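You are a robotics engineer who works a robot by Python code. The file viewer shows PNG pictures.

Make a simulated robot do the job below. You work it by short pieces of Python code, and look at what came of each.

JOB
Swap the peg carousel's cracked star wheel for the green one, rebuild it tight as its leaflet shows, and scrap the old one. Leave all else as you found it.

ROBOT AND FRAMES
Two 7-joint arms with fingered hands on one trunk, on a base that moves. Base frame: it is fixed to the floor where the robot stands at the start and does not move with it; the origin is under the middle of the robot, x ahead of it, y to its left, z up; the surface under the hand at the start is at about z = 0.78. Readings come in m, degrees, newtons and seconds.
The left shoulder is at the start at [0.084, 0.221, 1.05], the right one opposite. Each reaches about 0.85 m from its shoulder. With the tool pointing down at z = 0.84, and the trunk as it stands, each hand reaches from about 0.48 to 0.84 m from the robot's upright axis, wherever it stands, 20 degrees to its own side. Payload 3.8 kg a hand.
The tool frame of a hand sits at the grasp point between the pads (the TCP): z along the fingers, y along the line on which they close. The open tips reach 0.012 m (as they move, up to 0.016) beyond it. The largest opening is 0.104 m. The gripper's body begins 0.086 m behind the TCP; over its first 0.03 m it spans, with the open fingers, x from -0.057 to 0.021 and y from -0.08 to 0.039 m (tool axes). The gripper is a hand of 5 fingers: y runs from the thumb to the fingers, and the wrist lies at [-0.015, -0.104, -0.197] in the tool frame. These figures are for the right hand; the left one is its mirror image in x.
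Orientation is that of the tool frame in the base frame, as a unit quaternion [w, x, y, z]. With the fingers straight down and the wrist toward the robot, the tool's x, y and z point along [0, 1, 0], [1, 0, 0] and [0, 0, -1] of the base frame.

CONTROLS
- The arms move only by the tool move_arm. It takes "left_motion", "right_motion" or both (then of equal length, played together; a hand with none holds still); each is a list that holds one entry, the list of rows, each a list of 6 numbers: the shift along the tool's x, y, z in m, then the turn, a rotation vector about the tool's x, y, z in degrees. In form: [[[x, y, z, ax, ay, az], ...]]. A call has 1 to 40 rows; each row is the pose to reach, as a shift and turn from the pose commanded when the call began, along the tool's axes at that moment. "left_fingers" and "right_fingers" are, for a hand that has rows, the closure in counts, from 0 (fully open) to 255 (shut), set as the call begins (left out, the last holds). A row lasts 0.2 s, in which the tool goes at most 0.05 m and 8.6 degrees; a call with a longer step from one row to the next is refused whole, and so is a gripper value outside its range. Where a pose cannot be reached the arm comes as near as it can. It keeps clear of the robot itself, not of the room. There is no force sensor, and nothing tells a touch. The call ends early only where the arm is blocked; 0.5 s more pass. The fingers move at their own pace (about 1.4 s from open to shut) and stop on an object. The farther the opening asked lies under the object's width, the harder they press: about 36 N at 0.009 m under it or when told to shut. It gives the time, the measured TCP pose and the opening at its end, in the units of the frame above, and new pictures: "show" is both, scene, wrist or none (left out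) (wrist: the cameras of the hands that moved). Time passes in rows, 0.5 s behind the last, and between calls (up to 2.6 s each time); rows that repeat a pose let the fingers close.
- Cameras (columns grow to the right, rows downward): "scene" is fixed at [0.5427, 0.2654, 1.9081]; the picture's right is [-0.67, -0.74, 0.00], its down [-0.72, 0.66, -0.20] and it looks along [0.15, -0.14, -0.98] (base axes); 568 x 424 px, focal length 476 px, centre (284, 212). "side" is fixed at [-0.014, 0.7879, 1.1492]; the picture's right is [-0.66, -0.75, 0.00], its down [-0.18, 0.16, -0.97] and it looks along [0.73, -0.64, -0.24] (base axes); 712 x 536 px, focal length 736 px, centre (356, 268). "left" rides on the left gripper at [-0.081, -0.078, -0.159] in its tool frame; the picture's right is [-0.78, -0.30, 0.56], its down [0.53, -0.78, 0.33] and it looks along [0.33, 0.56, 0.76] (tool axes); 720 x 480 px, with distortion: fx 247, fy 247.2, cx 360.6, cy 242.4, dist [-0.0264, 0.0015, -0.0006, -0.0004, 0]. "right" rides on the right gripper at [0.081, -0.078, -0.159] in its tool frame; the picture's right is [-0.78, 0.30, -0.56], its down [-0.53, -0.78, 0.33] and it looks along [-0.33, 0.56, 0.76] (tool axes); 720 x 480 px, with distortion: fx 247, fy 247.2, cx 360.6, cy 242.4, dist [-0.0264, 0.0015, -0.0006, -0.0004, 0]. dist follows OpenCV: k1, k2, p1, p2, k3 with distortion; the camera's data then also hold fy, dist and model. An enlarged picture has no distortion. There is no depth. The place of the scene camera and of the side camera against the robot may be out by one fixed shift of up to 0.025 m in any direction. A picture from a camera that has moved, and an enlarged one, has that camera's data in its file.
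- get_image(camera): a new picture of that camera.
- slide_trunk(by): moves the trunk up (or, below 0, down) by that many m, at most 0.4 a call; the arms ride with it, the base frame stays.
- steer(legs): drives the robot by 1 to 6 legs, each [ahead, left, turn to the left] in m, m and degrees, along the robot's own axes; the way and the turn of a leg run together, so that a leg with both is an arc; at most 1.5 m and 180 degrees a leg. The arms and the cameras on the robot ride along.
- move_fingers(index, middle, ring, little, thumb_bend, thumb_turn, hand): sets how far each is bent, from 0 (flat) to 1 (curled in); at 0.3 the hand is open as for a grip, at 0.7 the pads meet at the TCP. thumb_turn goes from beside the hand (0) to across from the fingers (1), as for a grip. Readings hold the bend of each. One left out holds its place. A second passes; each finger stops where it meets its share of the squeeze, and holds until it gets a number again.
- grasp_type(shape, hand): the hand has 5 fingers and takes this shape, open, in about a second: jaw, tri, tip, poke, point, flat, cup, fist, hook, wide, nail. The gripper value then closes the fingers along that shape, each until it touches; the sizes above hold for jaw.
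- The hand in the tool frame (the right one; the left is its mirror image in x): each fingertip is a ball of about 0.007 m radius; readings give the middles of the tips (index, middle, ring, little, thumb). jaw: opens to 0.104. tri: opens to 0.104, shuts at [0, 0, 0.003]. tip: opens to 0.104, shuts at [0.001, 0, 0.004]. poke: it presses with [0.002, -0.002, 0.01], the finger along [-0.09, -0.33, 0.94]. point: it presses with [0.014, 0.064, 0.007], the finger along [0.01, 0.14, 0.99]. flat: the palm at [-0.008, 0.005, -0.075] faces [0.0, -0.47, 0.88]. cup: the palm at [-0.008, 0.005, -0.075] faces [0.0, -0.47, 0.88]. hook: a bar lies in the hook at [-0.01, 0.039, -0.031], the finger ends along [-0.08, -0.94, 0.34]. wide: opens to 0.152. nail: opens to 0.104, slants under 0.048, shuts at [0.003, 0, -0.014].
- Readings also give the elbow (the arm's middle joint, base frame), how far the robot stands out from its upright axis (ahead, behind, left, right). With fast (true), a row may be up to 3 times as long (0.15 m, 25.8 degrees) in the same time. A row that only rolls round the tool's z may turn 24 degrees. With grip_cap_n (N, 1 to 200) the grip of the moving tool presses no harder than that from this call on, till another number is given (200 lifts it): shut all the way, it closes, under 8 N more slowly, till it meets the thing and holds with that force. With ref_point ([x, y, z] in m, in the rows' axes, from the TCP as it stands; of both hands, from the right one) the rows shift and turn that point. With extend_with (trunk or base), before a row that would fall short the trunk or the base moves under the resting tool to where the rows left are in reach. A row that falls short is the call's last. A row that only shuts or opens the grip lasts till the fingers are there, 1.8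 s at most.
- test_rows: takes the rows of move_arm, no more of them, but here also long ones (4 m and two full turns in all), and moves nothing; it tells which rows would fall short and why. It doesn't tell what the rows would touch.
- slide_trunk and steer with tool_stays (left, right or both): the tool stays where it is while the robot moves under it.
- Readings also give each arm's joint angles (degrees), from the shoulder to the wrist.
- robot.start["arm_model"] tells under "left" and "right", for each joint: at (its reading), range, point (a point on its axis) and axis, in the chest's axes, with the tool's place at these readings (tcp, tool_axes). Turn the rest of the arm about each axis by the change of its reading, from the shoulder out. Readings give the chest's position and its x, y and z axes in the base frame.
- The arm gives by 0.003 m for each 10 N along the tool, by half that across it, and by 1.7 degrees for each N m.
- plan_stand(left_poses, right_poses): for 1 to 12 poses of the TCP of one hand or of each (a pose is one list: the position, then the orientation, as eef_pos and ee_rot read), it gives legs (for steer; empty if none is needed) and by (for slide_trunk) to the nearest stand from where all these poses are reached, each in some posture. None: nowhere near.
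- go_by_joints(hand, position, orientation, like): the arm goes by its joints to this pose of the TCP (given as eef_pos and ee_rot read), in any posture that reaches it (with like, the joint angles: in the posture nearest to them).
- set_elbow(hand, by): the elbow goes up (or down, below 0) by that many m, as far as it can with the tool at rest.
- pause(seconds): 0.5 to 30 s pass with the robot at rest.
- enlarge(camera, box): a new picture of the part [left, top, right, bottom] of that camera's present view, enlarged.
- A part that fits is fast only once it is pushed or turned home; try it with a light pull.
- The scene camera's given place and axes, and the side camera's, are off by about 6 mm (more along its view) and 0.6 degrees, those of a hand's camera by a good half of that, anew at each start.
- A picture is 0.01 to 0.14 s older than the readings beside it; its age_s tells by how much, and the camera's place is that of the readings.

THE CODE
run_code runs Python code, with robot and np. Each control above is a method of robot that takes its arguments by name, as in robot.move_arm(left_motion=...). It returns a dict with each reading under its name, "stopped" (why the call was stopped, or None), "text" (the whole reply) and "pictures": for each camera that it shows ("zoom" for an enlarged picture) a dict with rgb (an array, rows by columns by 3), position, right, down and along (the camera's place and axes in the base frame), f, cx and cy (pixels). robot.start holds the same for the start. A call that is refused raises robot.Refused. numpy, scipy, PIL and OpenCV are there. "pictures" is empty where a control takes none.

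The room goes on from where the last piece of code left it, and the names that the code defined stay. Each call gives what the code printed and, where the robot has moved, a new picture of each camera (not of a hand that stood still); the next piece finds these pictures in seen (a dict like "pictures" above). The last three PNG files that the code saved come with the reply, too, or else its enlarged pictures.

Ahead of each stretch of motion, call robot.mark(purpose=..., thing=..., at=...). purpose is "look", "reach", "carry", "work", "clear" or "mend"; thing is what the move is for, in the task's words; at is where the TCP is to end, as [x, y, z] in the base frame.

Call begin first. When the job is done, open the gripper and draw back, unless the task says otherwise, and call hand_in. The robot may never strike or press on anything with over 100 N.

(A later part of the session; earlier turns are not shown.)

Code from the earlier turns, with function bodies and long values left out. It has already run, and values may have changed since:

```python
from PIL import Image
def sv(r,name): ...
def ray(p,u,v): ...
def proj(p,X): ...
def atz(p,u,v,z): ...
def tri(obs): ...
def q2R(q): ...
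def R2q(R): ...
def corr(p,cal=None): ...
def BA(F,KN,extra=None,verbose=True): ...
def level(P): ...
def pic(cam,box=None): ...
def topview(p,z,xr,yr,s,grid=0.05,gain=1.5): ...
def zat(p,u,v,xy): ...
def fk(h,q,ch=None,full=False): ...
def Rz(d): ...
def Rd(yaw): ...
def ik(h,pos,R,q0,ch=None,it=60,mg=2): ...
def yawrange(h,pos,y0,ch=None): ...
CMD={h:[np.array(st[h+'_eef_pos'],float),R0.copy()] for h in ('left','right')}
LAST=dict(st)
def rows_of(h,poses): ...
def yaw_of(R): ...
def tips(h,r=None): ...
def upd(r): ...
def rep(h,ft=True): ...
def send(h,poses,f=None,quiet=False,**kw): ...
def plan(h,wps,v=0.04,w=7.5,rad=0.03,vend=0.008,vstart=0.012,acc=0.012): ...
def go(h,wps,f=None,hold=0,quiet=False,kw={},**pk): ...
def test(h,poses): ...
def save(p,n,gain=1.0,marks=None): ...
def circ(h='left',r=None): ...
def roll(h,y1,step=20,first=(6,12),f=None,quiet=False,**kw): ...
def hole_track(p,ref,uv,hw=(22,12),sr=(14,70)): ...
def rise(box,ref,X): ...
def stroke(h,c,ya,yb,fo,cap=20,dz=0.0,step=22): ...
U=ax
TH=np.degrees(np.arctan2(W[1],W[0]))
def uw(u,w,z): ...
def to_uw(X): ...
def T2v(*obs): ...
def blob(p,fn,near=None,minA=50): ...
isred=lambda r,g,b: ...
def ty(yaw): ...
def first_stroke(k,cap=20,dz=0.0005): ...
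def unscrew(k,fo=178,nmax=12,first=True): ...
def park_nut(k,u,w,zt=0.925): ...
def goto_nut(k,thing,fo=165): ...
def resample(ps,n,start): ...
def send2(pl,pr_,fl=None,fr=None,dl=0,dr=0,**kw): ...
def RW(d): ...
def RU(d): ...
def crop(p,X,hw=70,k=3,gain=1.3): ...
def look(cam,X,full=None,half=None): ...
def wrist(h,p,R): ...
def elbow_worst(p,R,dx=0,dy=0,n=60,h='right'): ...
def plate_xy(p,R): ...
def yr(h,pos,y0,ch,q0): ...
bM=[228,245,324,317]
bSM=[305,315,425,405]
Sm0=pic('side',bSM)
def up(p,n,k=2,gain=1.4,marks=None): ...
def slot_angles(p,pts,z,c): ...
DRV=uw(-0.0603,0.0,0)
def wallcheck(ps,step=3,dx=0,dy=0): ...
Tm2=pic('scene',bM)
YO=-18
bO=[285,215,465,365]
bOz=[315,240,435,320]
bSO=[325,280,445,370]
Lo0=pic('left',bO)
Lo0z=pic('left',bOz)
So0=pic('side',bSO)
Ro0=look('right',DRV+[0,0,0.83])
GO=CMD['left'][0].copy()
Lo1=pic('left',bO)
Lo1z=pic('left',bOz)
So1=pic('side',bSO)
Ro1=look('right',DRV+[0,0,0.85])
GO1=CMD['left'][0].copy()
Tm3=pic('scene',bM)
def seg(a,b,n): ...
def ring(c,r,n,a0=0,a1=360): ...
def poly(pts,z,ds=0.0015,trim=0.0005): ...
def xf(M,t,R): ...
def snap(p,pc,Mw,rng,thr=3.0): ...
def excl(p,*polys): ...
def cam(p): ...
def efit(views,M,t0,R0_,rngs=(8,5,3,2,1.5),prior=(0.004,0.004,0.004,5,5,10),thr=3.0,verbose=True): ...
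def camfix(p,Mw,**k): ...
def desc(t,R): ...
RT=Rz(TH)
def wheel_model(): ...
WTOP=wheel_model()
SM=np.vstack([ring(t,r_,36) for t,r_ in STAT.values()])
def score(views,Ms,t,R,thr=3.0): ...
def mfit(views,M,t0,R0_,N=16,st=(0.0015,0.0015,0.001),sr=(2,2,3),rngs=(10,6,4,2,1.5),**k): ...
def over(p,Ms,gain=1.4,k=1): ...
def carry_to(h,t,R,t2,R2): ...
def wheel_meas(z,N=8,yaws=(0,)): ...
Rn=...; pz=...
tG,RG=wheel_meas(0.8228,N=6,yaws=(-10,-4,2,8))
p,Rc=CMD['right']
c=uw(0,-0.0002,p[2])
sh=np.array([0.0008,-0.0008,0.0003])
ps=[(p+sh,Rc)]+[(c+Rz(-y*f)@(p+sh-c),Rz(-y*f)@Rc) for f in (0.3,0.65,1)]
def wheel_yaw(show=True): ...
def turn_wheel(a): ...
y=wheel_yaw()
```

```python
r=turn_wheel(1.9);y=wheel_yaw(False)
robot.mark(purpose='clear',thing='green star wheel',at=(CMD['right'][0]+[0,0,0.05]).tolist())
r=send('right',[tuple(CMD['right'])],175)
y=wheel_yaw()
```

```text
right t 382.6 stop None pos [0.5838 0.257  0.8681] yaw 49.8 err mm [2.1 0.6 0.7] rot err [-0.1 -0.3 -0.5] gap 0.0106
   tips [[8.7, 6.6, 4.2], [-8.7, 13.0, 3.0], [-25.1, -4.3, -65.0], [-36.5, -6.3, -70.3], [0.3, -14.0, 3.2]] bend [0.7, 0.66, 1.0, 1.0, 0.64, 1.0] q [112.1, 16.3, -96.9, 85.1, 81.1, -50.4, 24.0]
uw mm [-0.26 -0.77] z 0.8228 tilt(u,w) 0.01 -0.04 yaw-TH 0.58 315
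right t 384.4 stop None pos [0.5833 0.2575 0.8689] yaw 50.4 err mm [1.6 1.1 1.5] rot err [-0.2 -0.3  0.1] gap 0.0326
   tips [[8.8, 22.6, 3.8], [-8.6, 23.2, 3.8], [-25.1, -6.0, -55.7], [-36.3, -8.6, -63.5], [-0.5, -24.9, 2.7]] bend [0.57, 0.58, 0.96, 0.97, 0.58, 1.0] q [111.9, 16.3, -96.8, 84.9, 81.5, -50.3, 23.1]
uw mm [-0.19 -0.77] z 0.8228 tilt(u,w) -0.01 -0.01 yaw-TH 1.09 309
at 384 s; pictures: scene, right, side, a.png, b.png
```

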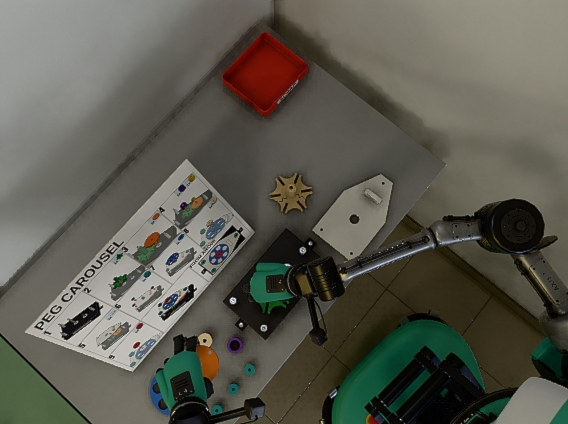

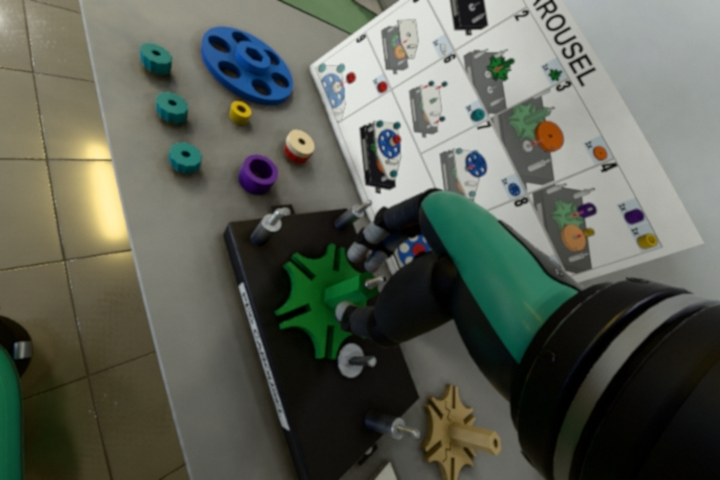

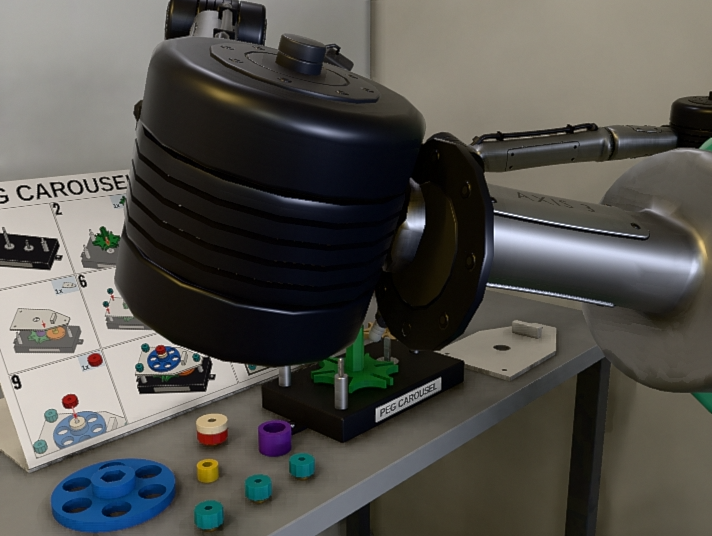

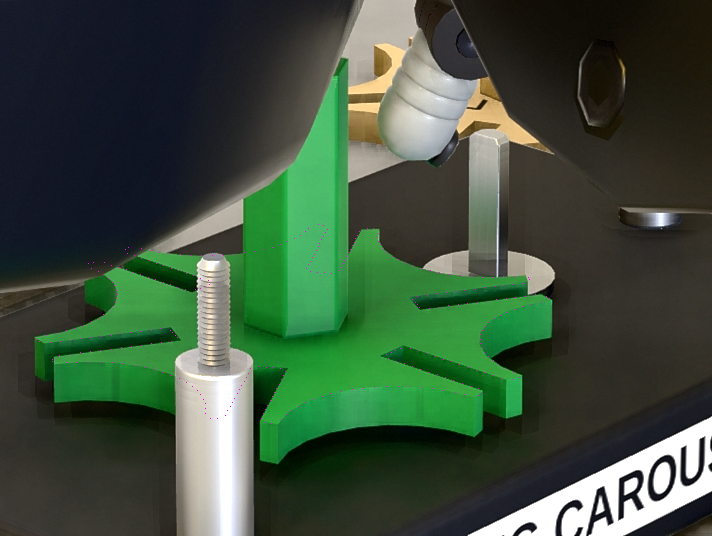

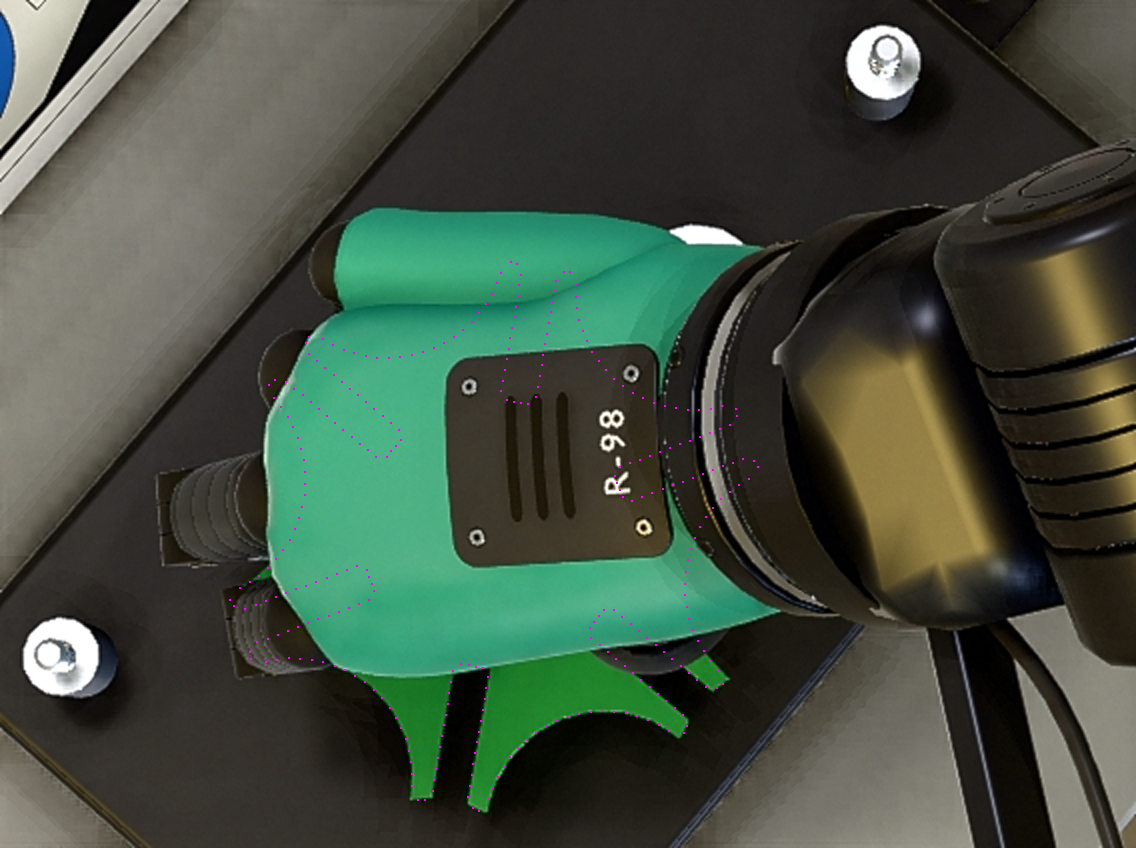

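```python
OM=np.vstack([ring([0,0,0],0.036,90),ring([0,-0.030,0.0001],0.003,16)])
tO1,RO1=mfit([So1,Lo1,Lo1z,Ro1],OM,DRV+[0,0,0.8704],RT,N=8,st=(.0007,.0007,.0007),sr=(1,1,1));print('orange lifted',desc(tO1,RO1))
tO0,RO0=mfit([So0,Lo0,Lo0z,Ro0],OM,DRV+[0,0,0.8324],RT,N=8,st=(.0007,.0007,.0007),sr=(1,1,1));print('orange seated',desc(tO0,RO0))
t_,R_=efit([Tm2,Sm0],OM,DRV+[0,0,0.8324],RT);print('orange orig',desc(t_,R_))
for rr in (0.0212,0.0216,0.022,0.0224,0.0228):
    print(rr,[round(score([So1],[ring([0,0,z],rr,40,60,170)],tO1,RO1),1) for z in (-0.0165,-0.017,-0.0175)])
for rr in (0.0222,0.0224,0.0226,0.0228,0.023,0.0232):
    M=np.vstack([xf(ring(0.06*np.array([np.cos(np.pi/6),np.sin(np.pi/6),0]),rr,30,155,265),np.zeros(3),Rz(60*k)) for k in range(6)])
    print(rr,round(score([Tm3],[M],uw(-0.00001,-0.00062,0.8228),RT),1))
print(zat(So1,262,843-536,tO1),zat(So1,195,760-536,tO1),zat(So1,543,760-536,tO1))
Image.fromarray(over(So1,[xf(OM,tO1,RO1),xf(ring([0,0,-0.017],0.022,60),tO1,RO1)],k=2)).save('a.png')
```

```text
scores [166, 166, 164, 164, 164, 162] of 424
orange lifted uw mm [-60.83   0.96] z 0.8706 tilt(u,w) 0.32 0.03 yaw-TH 0.65
  scores [164, 163, 162, 162, 161, 161] of 424
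orange seated uw mm [-60.24  -0.4 ] z 0.8314 tilt(u,w) 0.43 0.19 yaw-TH 0.43
  n 184 of 212 inl 157 med 0.27
orange orig uw mm [-60.14  -0.29] z 0.8321 tilt(u,w) -0.04 0.19 yaw-TH 0.49
0.0212 [np.float64(7.9), np.float64(11.3), np.float64(3.2)]
0.0216 [np.float64(11.7), np.float64(5.5), np.float64(14.4)]
0.022 [np.float64(16.5), np.float64(2.4), np.float64(30.8)]
0.0224 [np.float64(13.0), np.float64(2.9), np.float64(30.3)]
0.0228 [np.float64(4.8), np.float64(17.3), np.float64(8.8)]
0.0222 87.5
0.0224 154.2
0.0226 163.6
0.0228 106.0
0.023 40.9
0.0232 11.0
(np.float64(0.8526), np.float64(-0.0223)) (np.float64(0.8707), np.float64(-0.0362)) (np.float64(0.8717), np.float64(0.0353))
at 384 s; pictures: a.png
```

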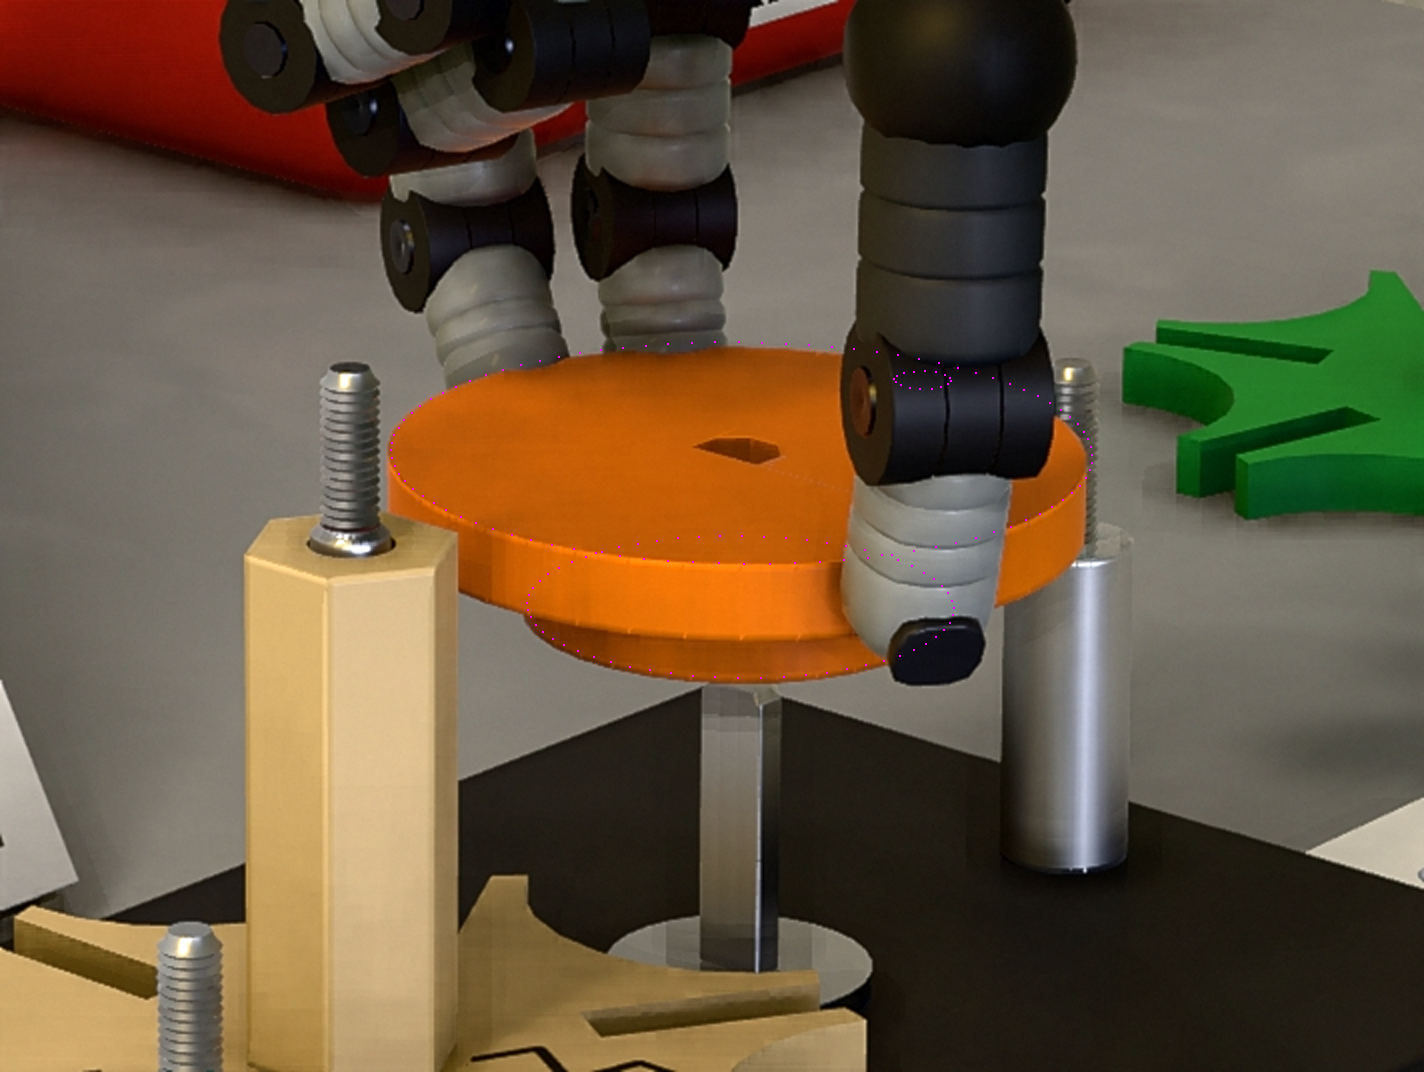

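```python
robot.mark(purpose='work',thing='turn the green star wheel square to the driver',at=CMD['right'][0].tolist())
r=send('right',[tuple(CMD['right'])],255,grip_cap_n=4)
y=wheel_yaw(False)
```

```text
right t 385.9 stop None pos [0.5833 0.2576 0.8689] yaw 50.4 err mm [1.6 1.2 1.5] rot err [-0.2 -0.3  0.1] gap 0.0087
   tips [[9.1, 7.2, 4.2], [-9.1, 13.5, 3.8], [-25.4, -6.4, -57.1], [-36.3, -8.6, -63.5], [-0.2, -15.0, 2.9]] bend [0.7, 0.64, 0.96, 0.97, 0.66, 1.0] q [111.9, 16.3, -96.8, 84.9, 81.5, -50.3, 23.1]
uw mm [-0.41 -0.38] z 0.8228 tilt(u,w) -0.12 -0.01 yaw-TH 0.35 302
at 386 s; pictures: scene, right, side, 482_zoom.png, 483_zoom.png
```

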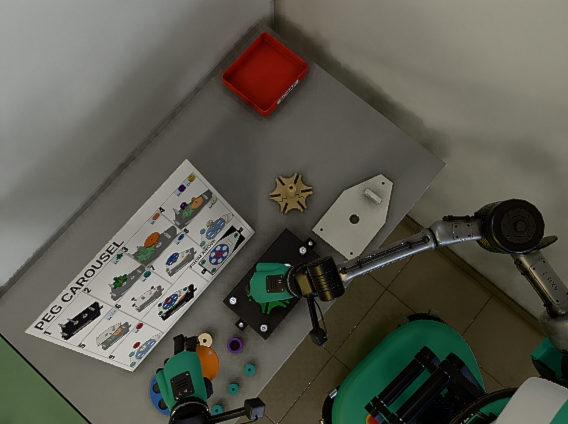

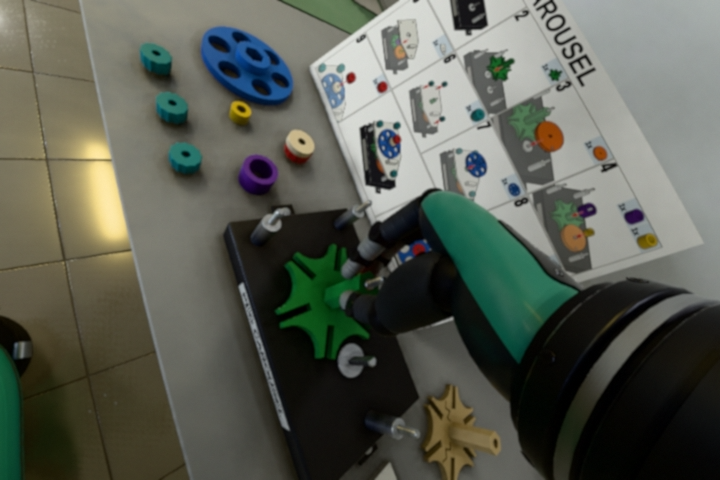

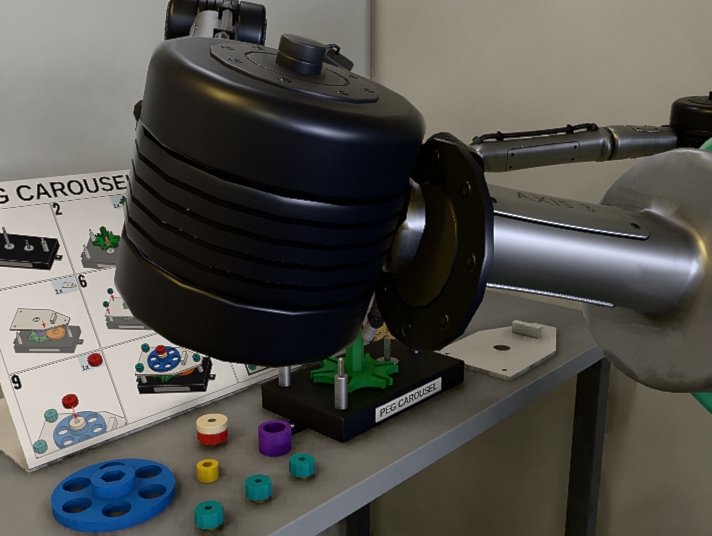

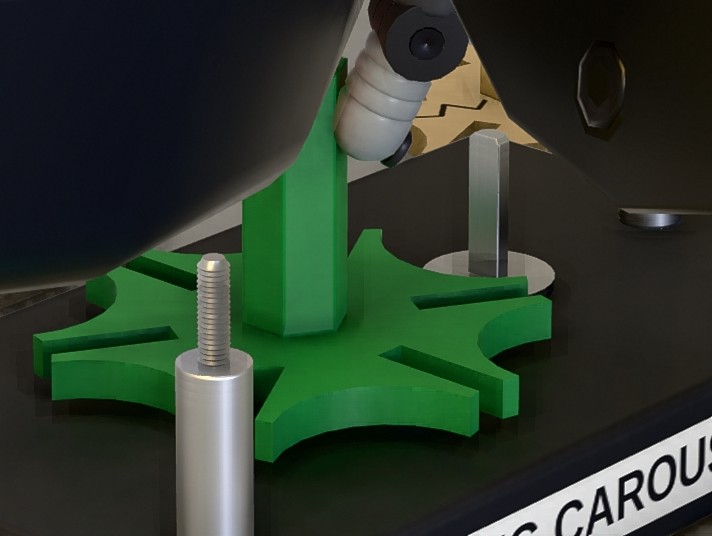

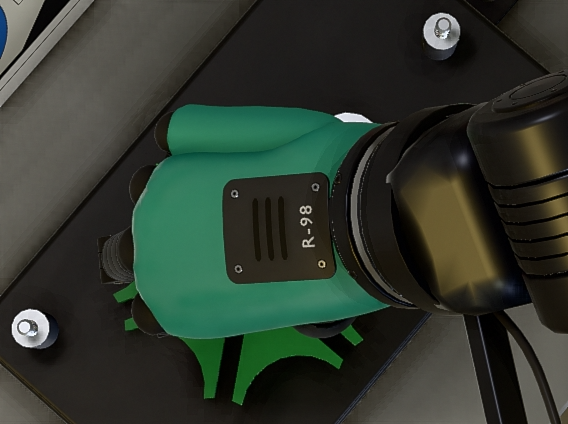

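```python
p,Rc=CMD['right'];c=uw(0,-0.0002,p[2])-np.array([0.0013,0.0008,0])
r=send('right',[(c+Rz(-0.4)@(p-c)+0.0006*U,Rz(-0.4)@Rc)],quiet=True)
y=wheel_yaw(False)
if abs(y)<0.6:
    robot.mark(purpose='clear',thing='green star wheel',at=(CMD['right'][0]+[0,0,0.05]).tolist())
    r=send('right',[tuple(CMD['right'])],175);y=wheel_yaw()
```

```text
uw mm [-0.36 -0.22] z 0.8229 tilt(u,w) -0.06 -0.00 yaw-TH -0.26 311
right t 387.9 stop None pos [0.5836 0.2576 0.8685] yaw 49.9 err mm [2.  0.6 1.1] rot err [-0.1 -0.1 -0. ] gap 0.0309
   tips [[8.9, 23.7, 3.6], [-8.3, 23.2, 4.7], [-24.3, -7.7, -56.3], [-35.7, -7.5, -62.5], [-0.3, -24.6, 3.4]] bend [0.57, 0.57, 0.95, 0.96, 0.58, 1.0] q [111.9, 16.3, -96.9, 84.9, 81.1, -50.4, 23.9]
uw mm [-0.27 -0.26] z 0.8229 tilt(u,w) -0.02 -0.00 yaw-TH -0.32 310
at 388 s; pictures: scene, right, side, a.png, b.png
```

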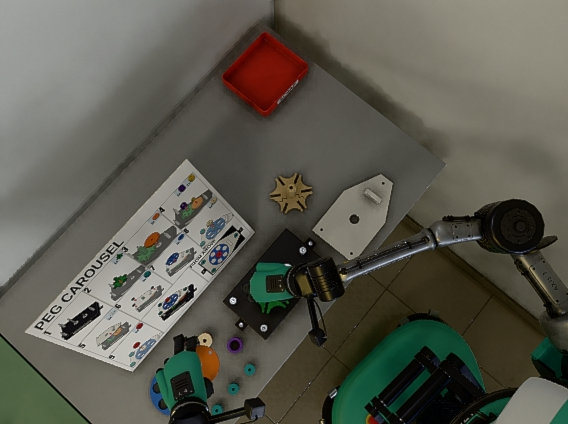

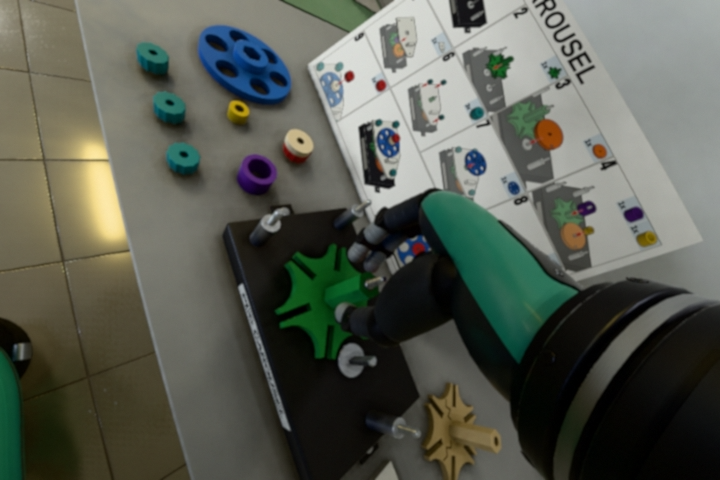

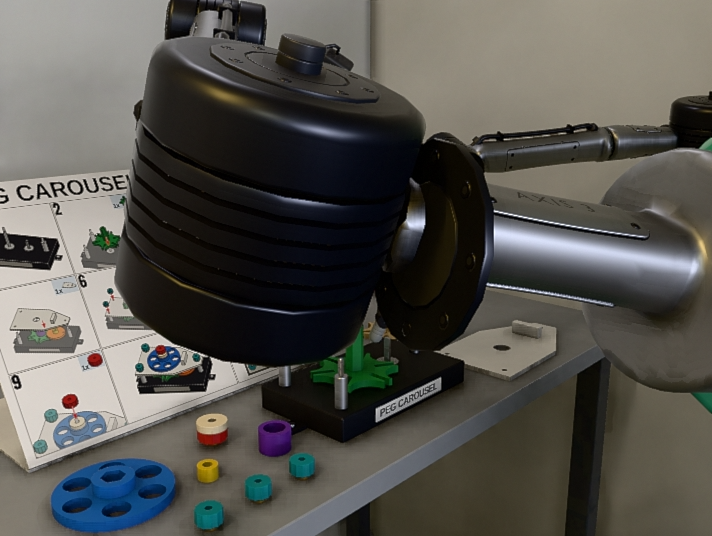

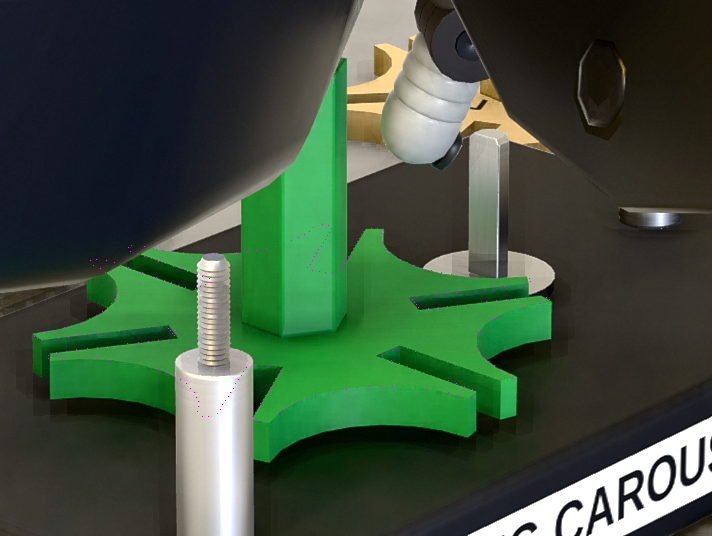

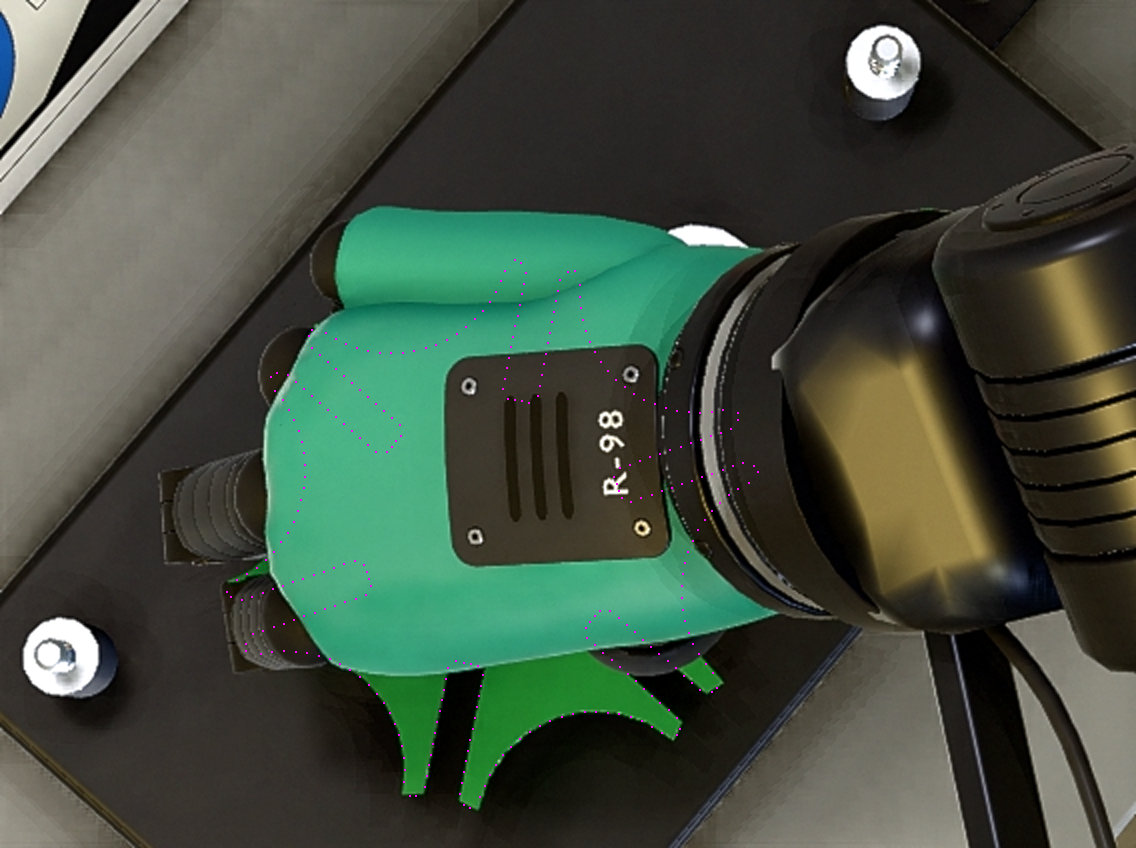

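```python
CMD['right'][0]=CMD['right'][0]+[0.0016,0.0007,0.0011]
p,Rc=CMD['right']
ps=plan('right',[(p+[0,0,0.04],Rc,0.012),(p+[0,0,0.075],Rd(50)),(uw(-0.24,0.03,0.925),Rd(70))],rad=0.025,v=0.03,vstart=0.006,acc=0.007)
w_=wallcheck(ps);print(w_);assert w_[0]>-0.5
robot.mark(purpose='clear',thing='green star wheel',at=ps[-1][0].tolist())
r=send('right',ps)
y=wheel_yaw(False)
robot.mark(purpose='carry',thing='orange drive disc',at=GO.tolist())
r=go('left',[(GO1+[0,0,0.10],YO),(GO1+[0,0,0.02],YO,0.018),(GO1,YO,0.008)],rad=0.04,v=0.03,vstart=0.008,acc=0.006,vend=0.003)
Lo2=pic('left',bO);Lo2z=pic('left',bOz);So2=pic('side',bSO);Ro2=look('right',DRV+[0,0,0.85])
Image.fromarray(np.clip(np.vstack([Lo1z['rgb'],Lo2z['rgb']])*1.3,0,255).astype(np.uint8)).save('a.png')
Image.fromarray(np.clip(np.vstack([So1['rgb'],So2['rgb']])*1.4,0,255).astype(np.uint8)).save('b.png');save(Ro2,'c',1.4)
```

```text
(np.float64(-0.45), 0)
right t 391.4 stop None pos [0.6426 0.0183 0.9246] yaw 69.9 err mm [-1.2 -1.3 -0.4] rot err [ 0.2 -0.  -0.1] gap 0.0304
   tips [[8.9, 23.7, 3.6], [-8.3, 23.2, 4.7], [-24.1, -7.2, -55.2], [-35.7, -7.5, -62.5], [0.1, -23.7, 3.6]] bend [0.57, 0.57, 0.95, 0.96, 0.59, 1.0] q [106.6, 38.4, -80.4, 70.3, 110.9, -71.2, -39.8]
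uw mm [-0.46 -0.09] z 0.8228 tilt(u,w) -0.00 0.00 yaw-TH -0.35 468
left t 395.5 stop None pos [0.5936 0.194  0.8691] yaw -18.4 err mm [ 0.2 -0.4 -1.1] rot err [ 0.   0.2 -0.4] gap 0.0641
   tips [[-8.9, 38.6, 5.0], [8.8, 40.5, 3.6], [24.6, -4.8, -64.9], [36.8, -5.1, -71.8], [0.4, -39.8, 2.8]] bend [0.45, 0.44, 1.0, 1.0, 0.46, 0.99] q [-52.6, 146.1, 65.9, 102.2, 74.5, -52.1, 58.6]
at 396 s; pictures: scene, right, left, side, a.png, b.png, c.png
```

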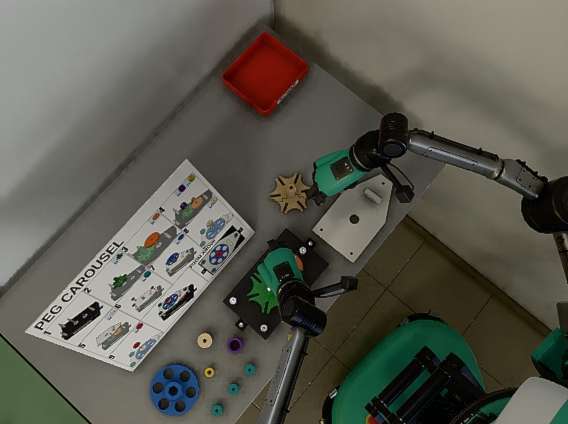

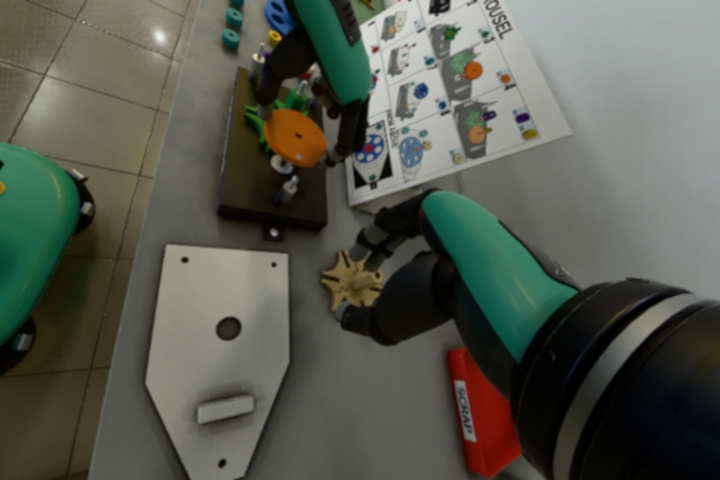

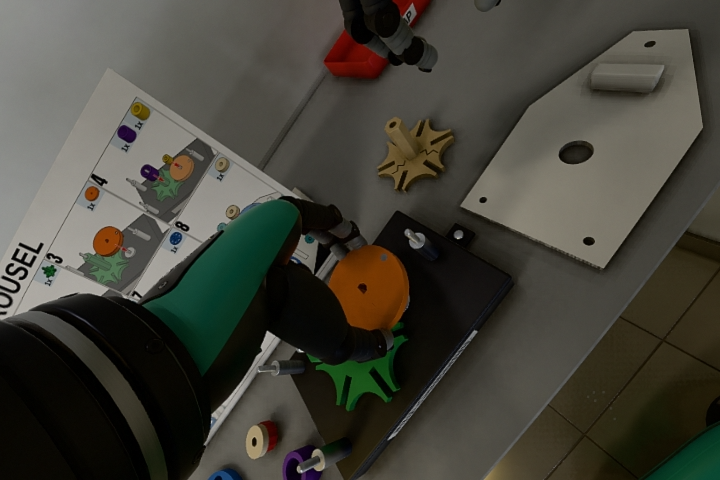

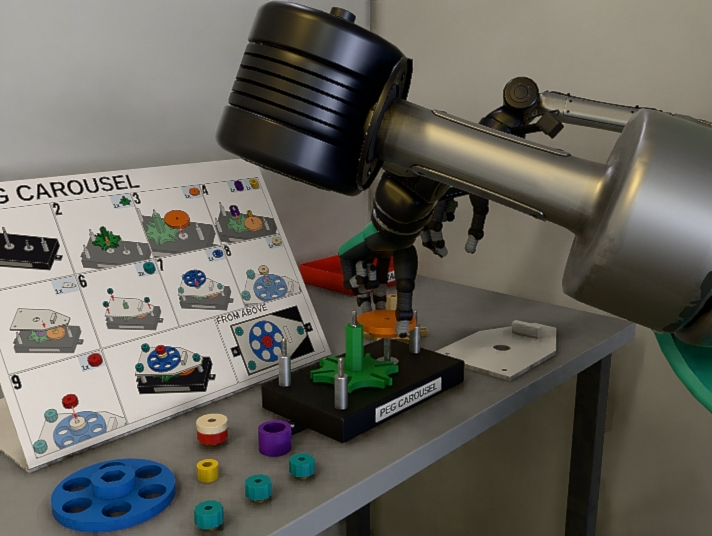

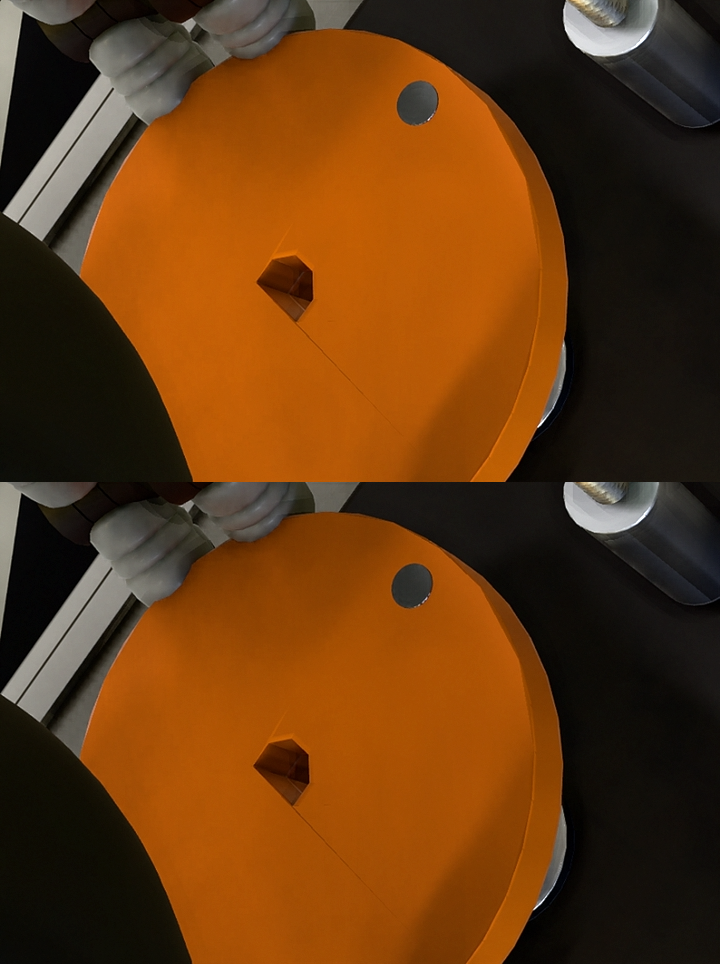

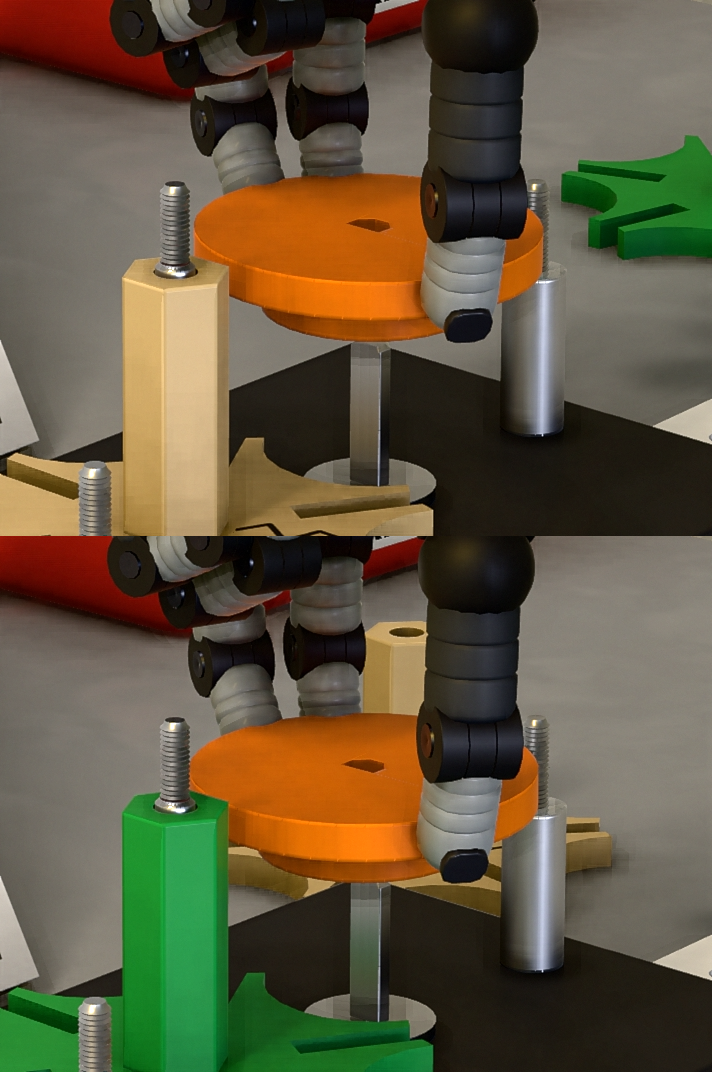

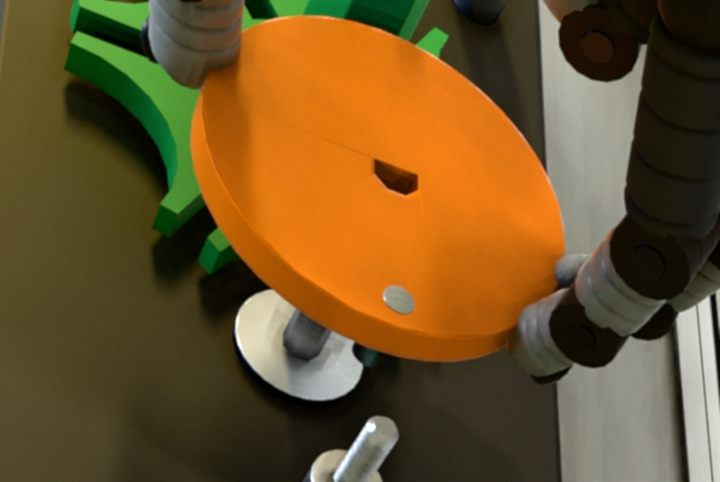

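```python
def facing(p,c,r,n,R=RT,t=None,half=72):
    d=R.T@(cam(p)['position']-t);a=np.degrees(np.arctan2(d[1],d[0]));return ring(c,r,n,a-half,a+half)
Dv=[(257,282),(274,258),(294,255),(313,271),(313,300),(297,322)]
def on_plane(p,u,v,t,R):
    o,d=ray(cam(p),u,v);n=R[:,2];X=o+d*((t-o)@n)/(d@n);return R.T@(X-t)
t_,R_=efit([Lo1z],OM,tO1,RO1,rngs=(6,4,2,1.5),prior=(.002,.002,.002,1,1,1))
DH=np.array([on_plane(Lo1z,u,v,t_,R_)[:2] for u,v in Dv]);print('D hole',np.round(DH*1000,2).tolist())
OM2=np.vstack([ring([0,0,0],0.0359,90),ring([0,-0.030,0.0001],0.003,16),poly(DH,0,0.0006,0.0004)])
GWp=(uw(-0.00046,-0.00009,0.8228),Rz(-0.35)@RT)
SM2=np.vstack([SM,xf(WTOP,*GWp)])
def orange_meas(z,N=8,tag='a'):
    t0=DRV+[0,0,z]
    S=pic('side',bSO);L=pic('left',[255,200,495,420]);Lz=pic('left',bOz);Rr=look('right',t0-[0,0,0.012],half=75);T=pic('scene',bM)
    f1=camfix(L,SM2,rngs=(5,3,2),verbose=False);f2=camfix(Rr,SM2,rngs=(5,3,2),verbose=False)
    pc=corr(Lz);Lz['_pc']=dict(L['_pc'],f=pc['f'],cx=pc['cx'],cy=pc['cy'])
    V=[S,Lz,Rr,T]
    Ms=[np.vstack([OM2,facing(S,[0,0,-0.008],0.0359,40,t=t0),facing(S,[0,0,-0.0175],0.022,30,t=t0)])]+[np.vstack([OM2,facing(p,[0,0,-0.008],0.0359,30,t=t0,half=55)]) for p in (Lz,Rr)]+[OM2]
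    t,R=mfit(V,Ms,t0,RT,N=N,st=(.0007,.0007,.0007),sr=(1,1,1))
    print('orange',desc(t,R),'bottom',np.round(to_uw(t-R[:,2]*0.0175)*1000,2),f1,f2)
    Image.fromarray(np.vstack([over(Lz,[xf(Ms[1],t,R),SM2],1.2),over(Rr,[xf(Ms[2],t,R),SM2],1.2)])).save('a.png')
    Image.fromarray(over(S,[xf(Ms[0],t,R),SM2],1.3,k=2)).save('b.png');Image.fromarray(over(T,[xf(Ms[3],t,R),SM2],1.3,k=2)).save('c.png')
    return t,R
tO,RO=orange_meas(0.870)
Sx=So2
print('shaft top',[zat(Sm0,u/2,v/2,DRV) for u,v in[(980,268)]],[zat(So0,u,v,DRV) for u,v in [(351,345),(390,345),(370,341)]])
```

```text
n 66 of 106 inl 53 med 0.31
D hole [[4.42, 1.9], [4.41, -2.05], [2.08, -4.2], [-1.79, -4.39], [-4.36, -1.62], [-4.31, 1.93]]
  scores [353, 352, 352, 352, 352, 351] of 722
orange uw mm [-58.57   1.12] z 0.8699 tilt(u,w) 0.68 0.54 yaw-TH 1.08 bottom [-58.78   0.96 852.37] (array([ 0.24, -0.49, -0.2 ]), array([ 0.18,  0.06, -0.02])) (array([-0.9 , -2.62,  1.52]), array([-0.39, -0.54, -0.25]))
shaft top [(np.float64(0.8455), np.float64(-0.0001))] [(np.float64(0.8447), np.float64(-0.0042)), (np.float64(0.8448), np.float64(0.0038)), (np.float64(0.8456), np.float64(-0.0003))]
at 396 s; pictures: a.png, b.png, c.png
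```

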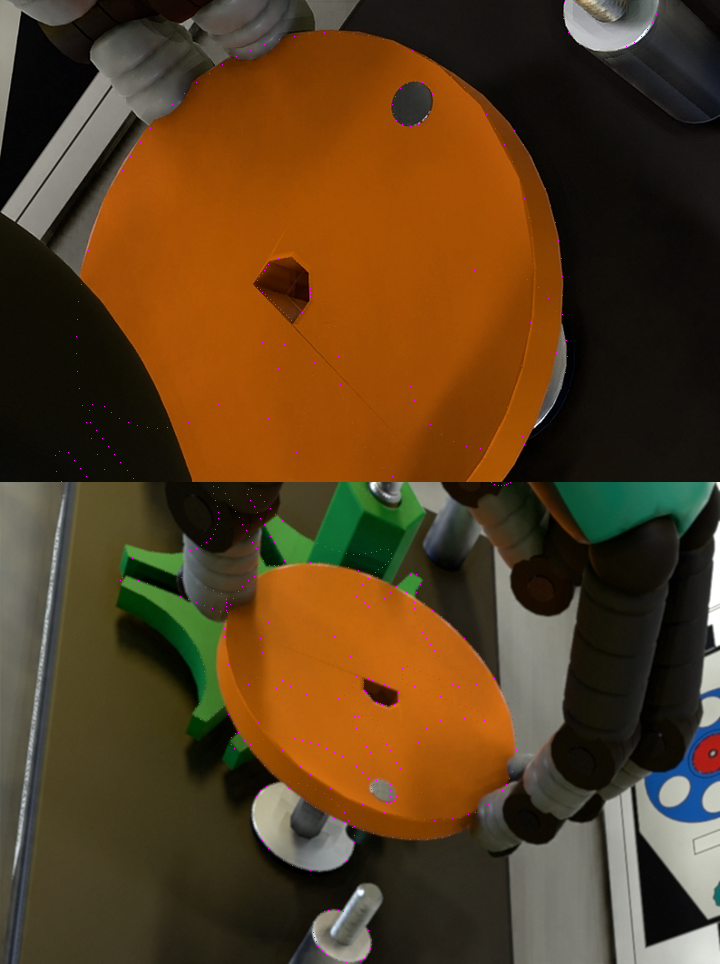

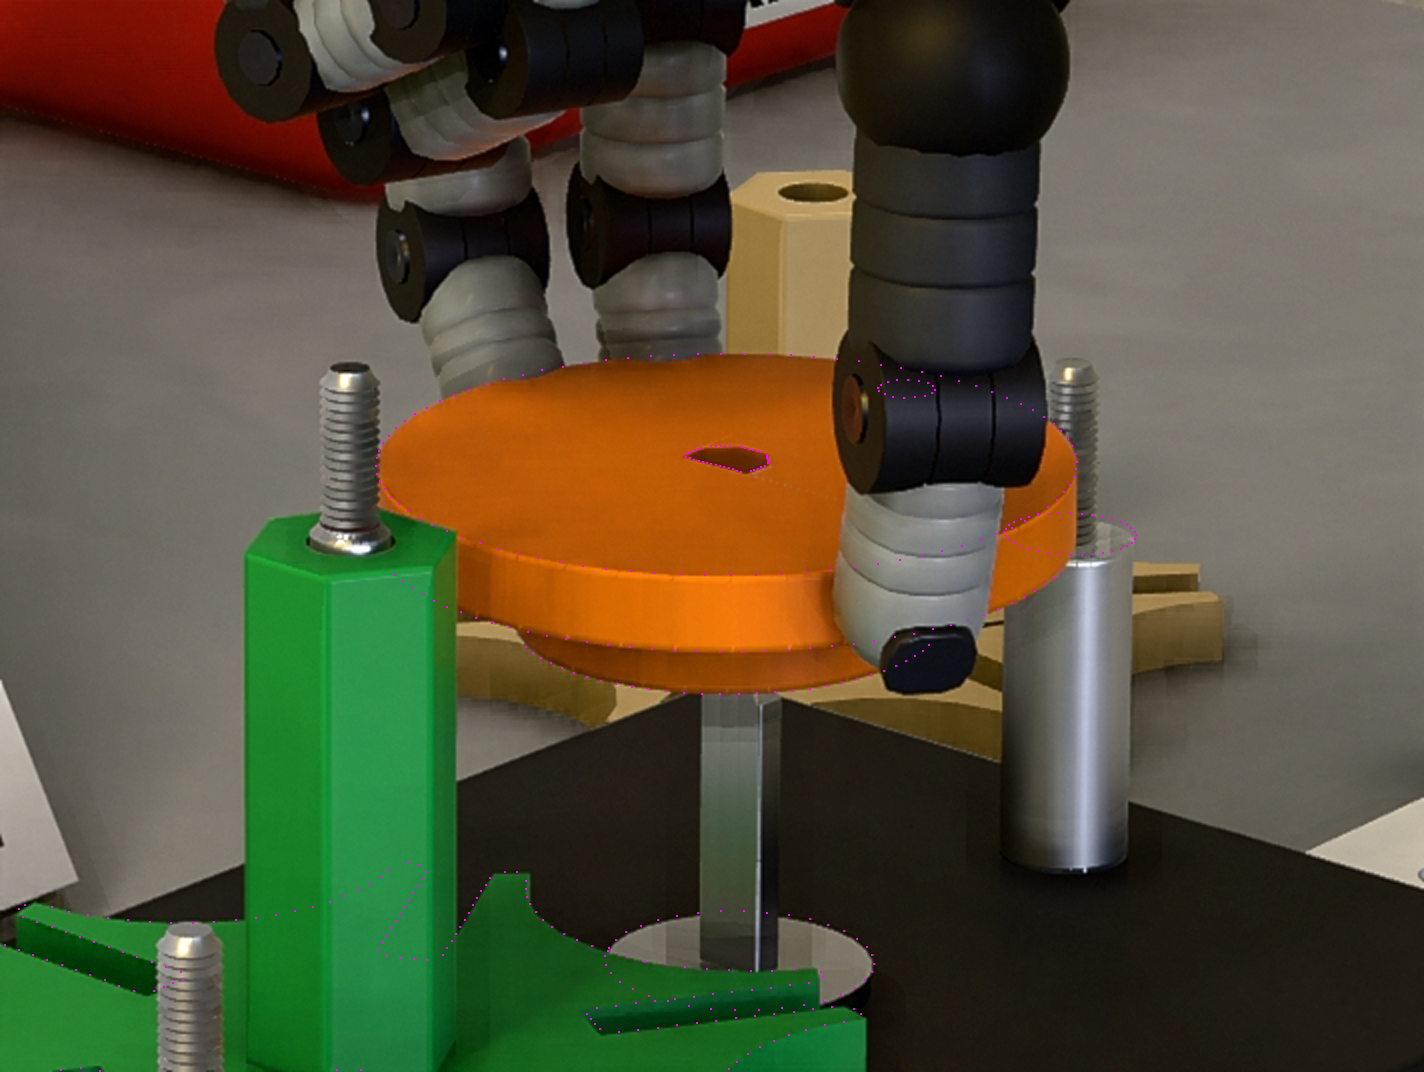

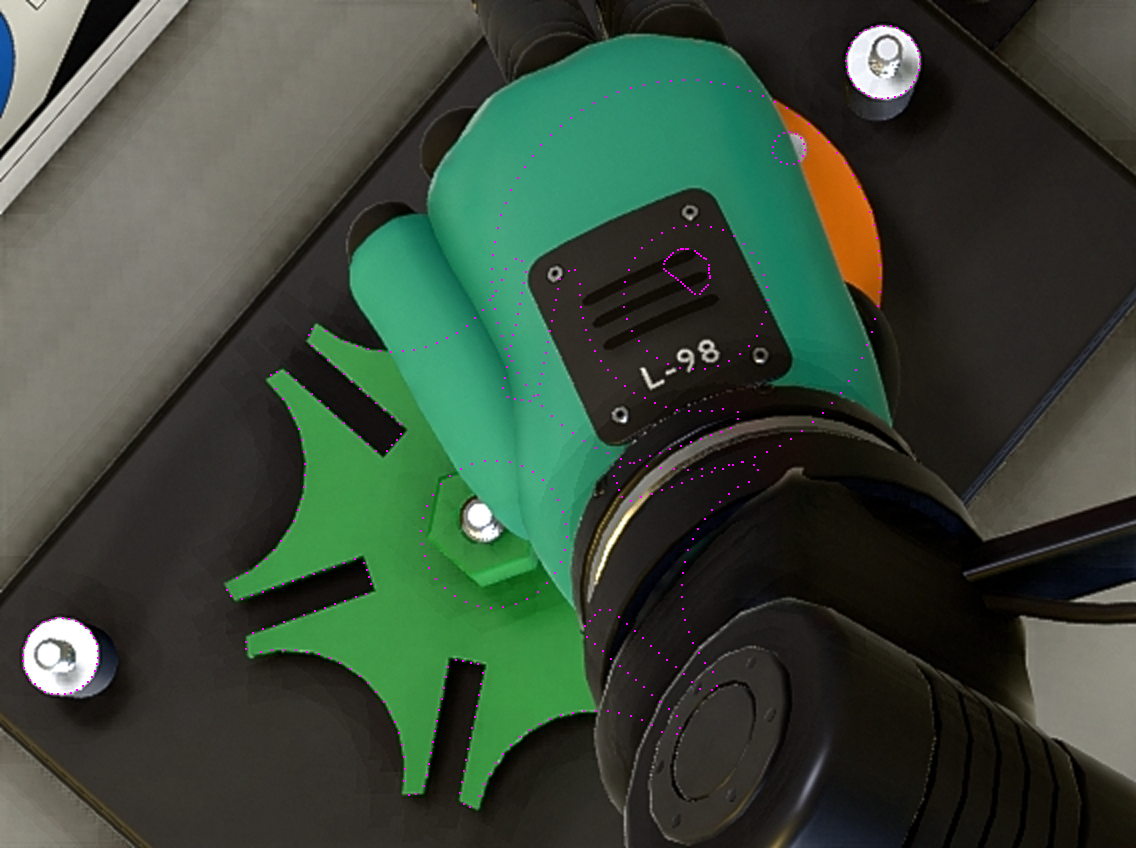

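```python
DT=uw(-0.0602,-0.0003,0);RDT=Rz(0.45)@RT
pz,Rn=carry_to('left',tO,RO,DT+[0,0,0.866],RDT)
r=go('left',[(pz,Rn,0.003)],vstart=0.002,vend=0.002,w=2)
tO,RO=orange_meas(0.866,N=6)
```

```text
left t 396.2 stop None pos [0.5925 0.1921 0.8655] yaw -18.7 err mm [ 0.3 -0.5 -0.8] rot err [-0.1  0.  -0.1] gap 0.0641
   tips [[-8.9, 38.6, 5.0], [8.8, 40.5, 3.6], [24.6, -4.8, -64.9], [36.8, -5.1, -71.8], [0.4, -39.8, 2.8]] bend [0.45, 0.44, 1.0, 1.0, 0.46, 0.99] q [-52.6, 146.7, 65.5, 102.6, 73.1, -52.0, 59.5]
  scores [365, 363, 362, 362, 362, 360] of 722
orange uw mm [-60.67  -0.35] z 0.8665 tilt(u,w) 0.11 -0.03 yaw-TH 0.18 bottom [-60.71  -0.34 848.96] (array([-0.14, -1.7 , -1.51]), array([0.09, 0.22, 0.03])) (array([-0.96, -2.95,  1.79]), array([-0.44, -0.62, -0.25]))
at 396 s; pictures: scene, left, side, a.png, b.png, c.png
```

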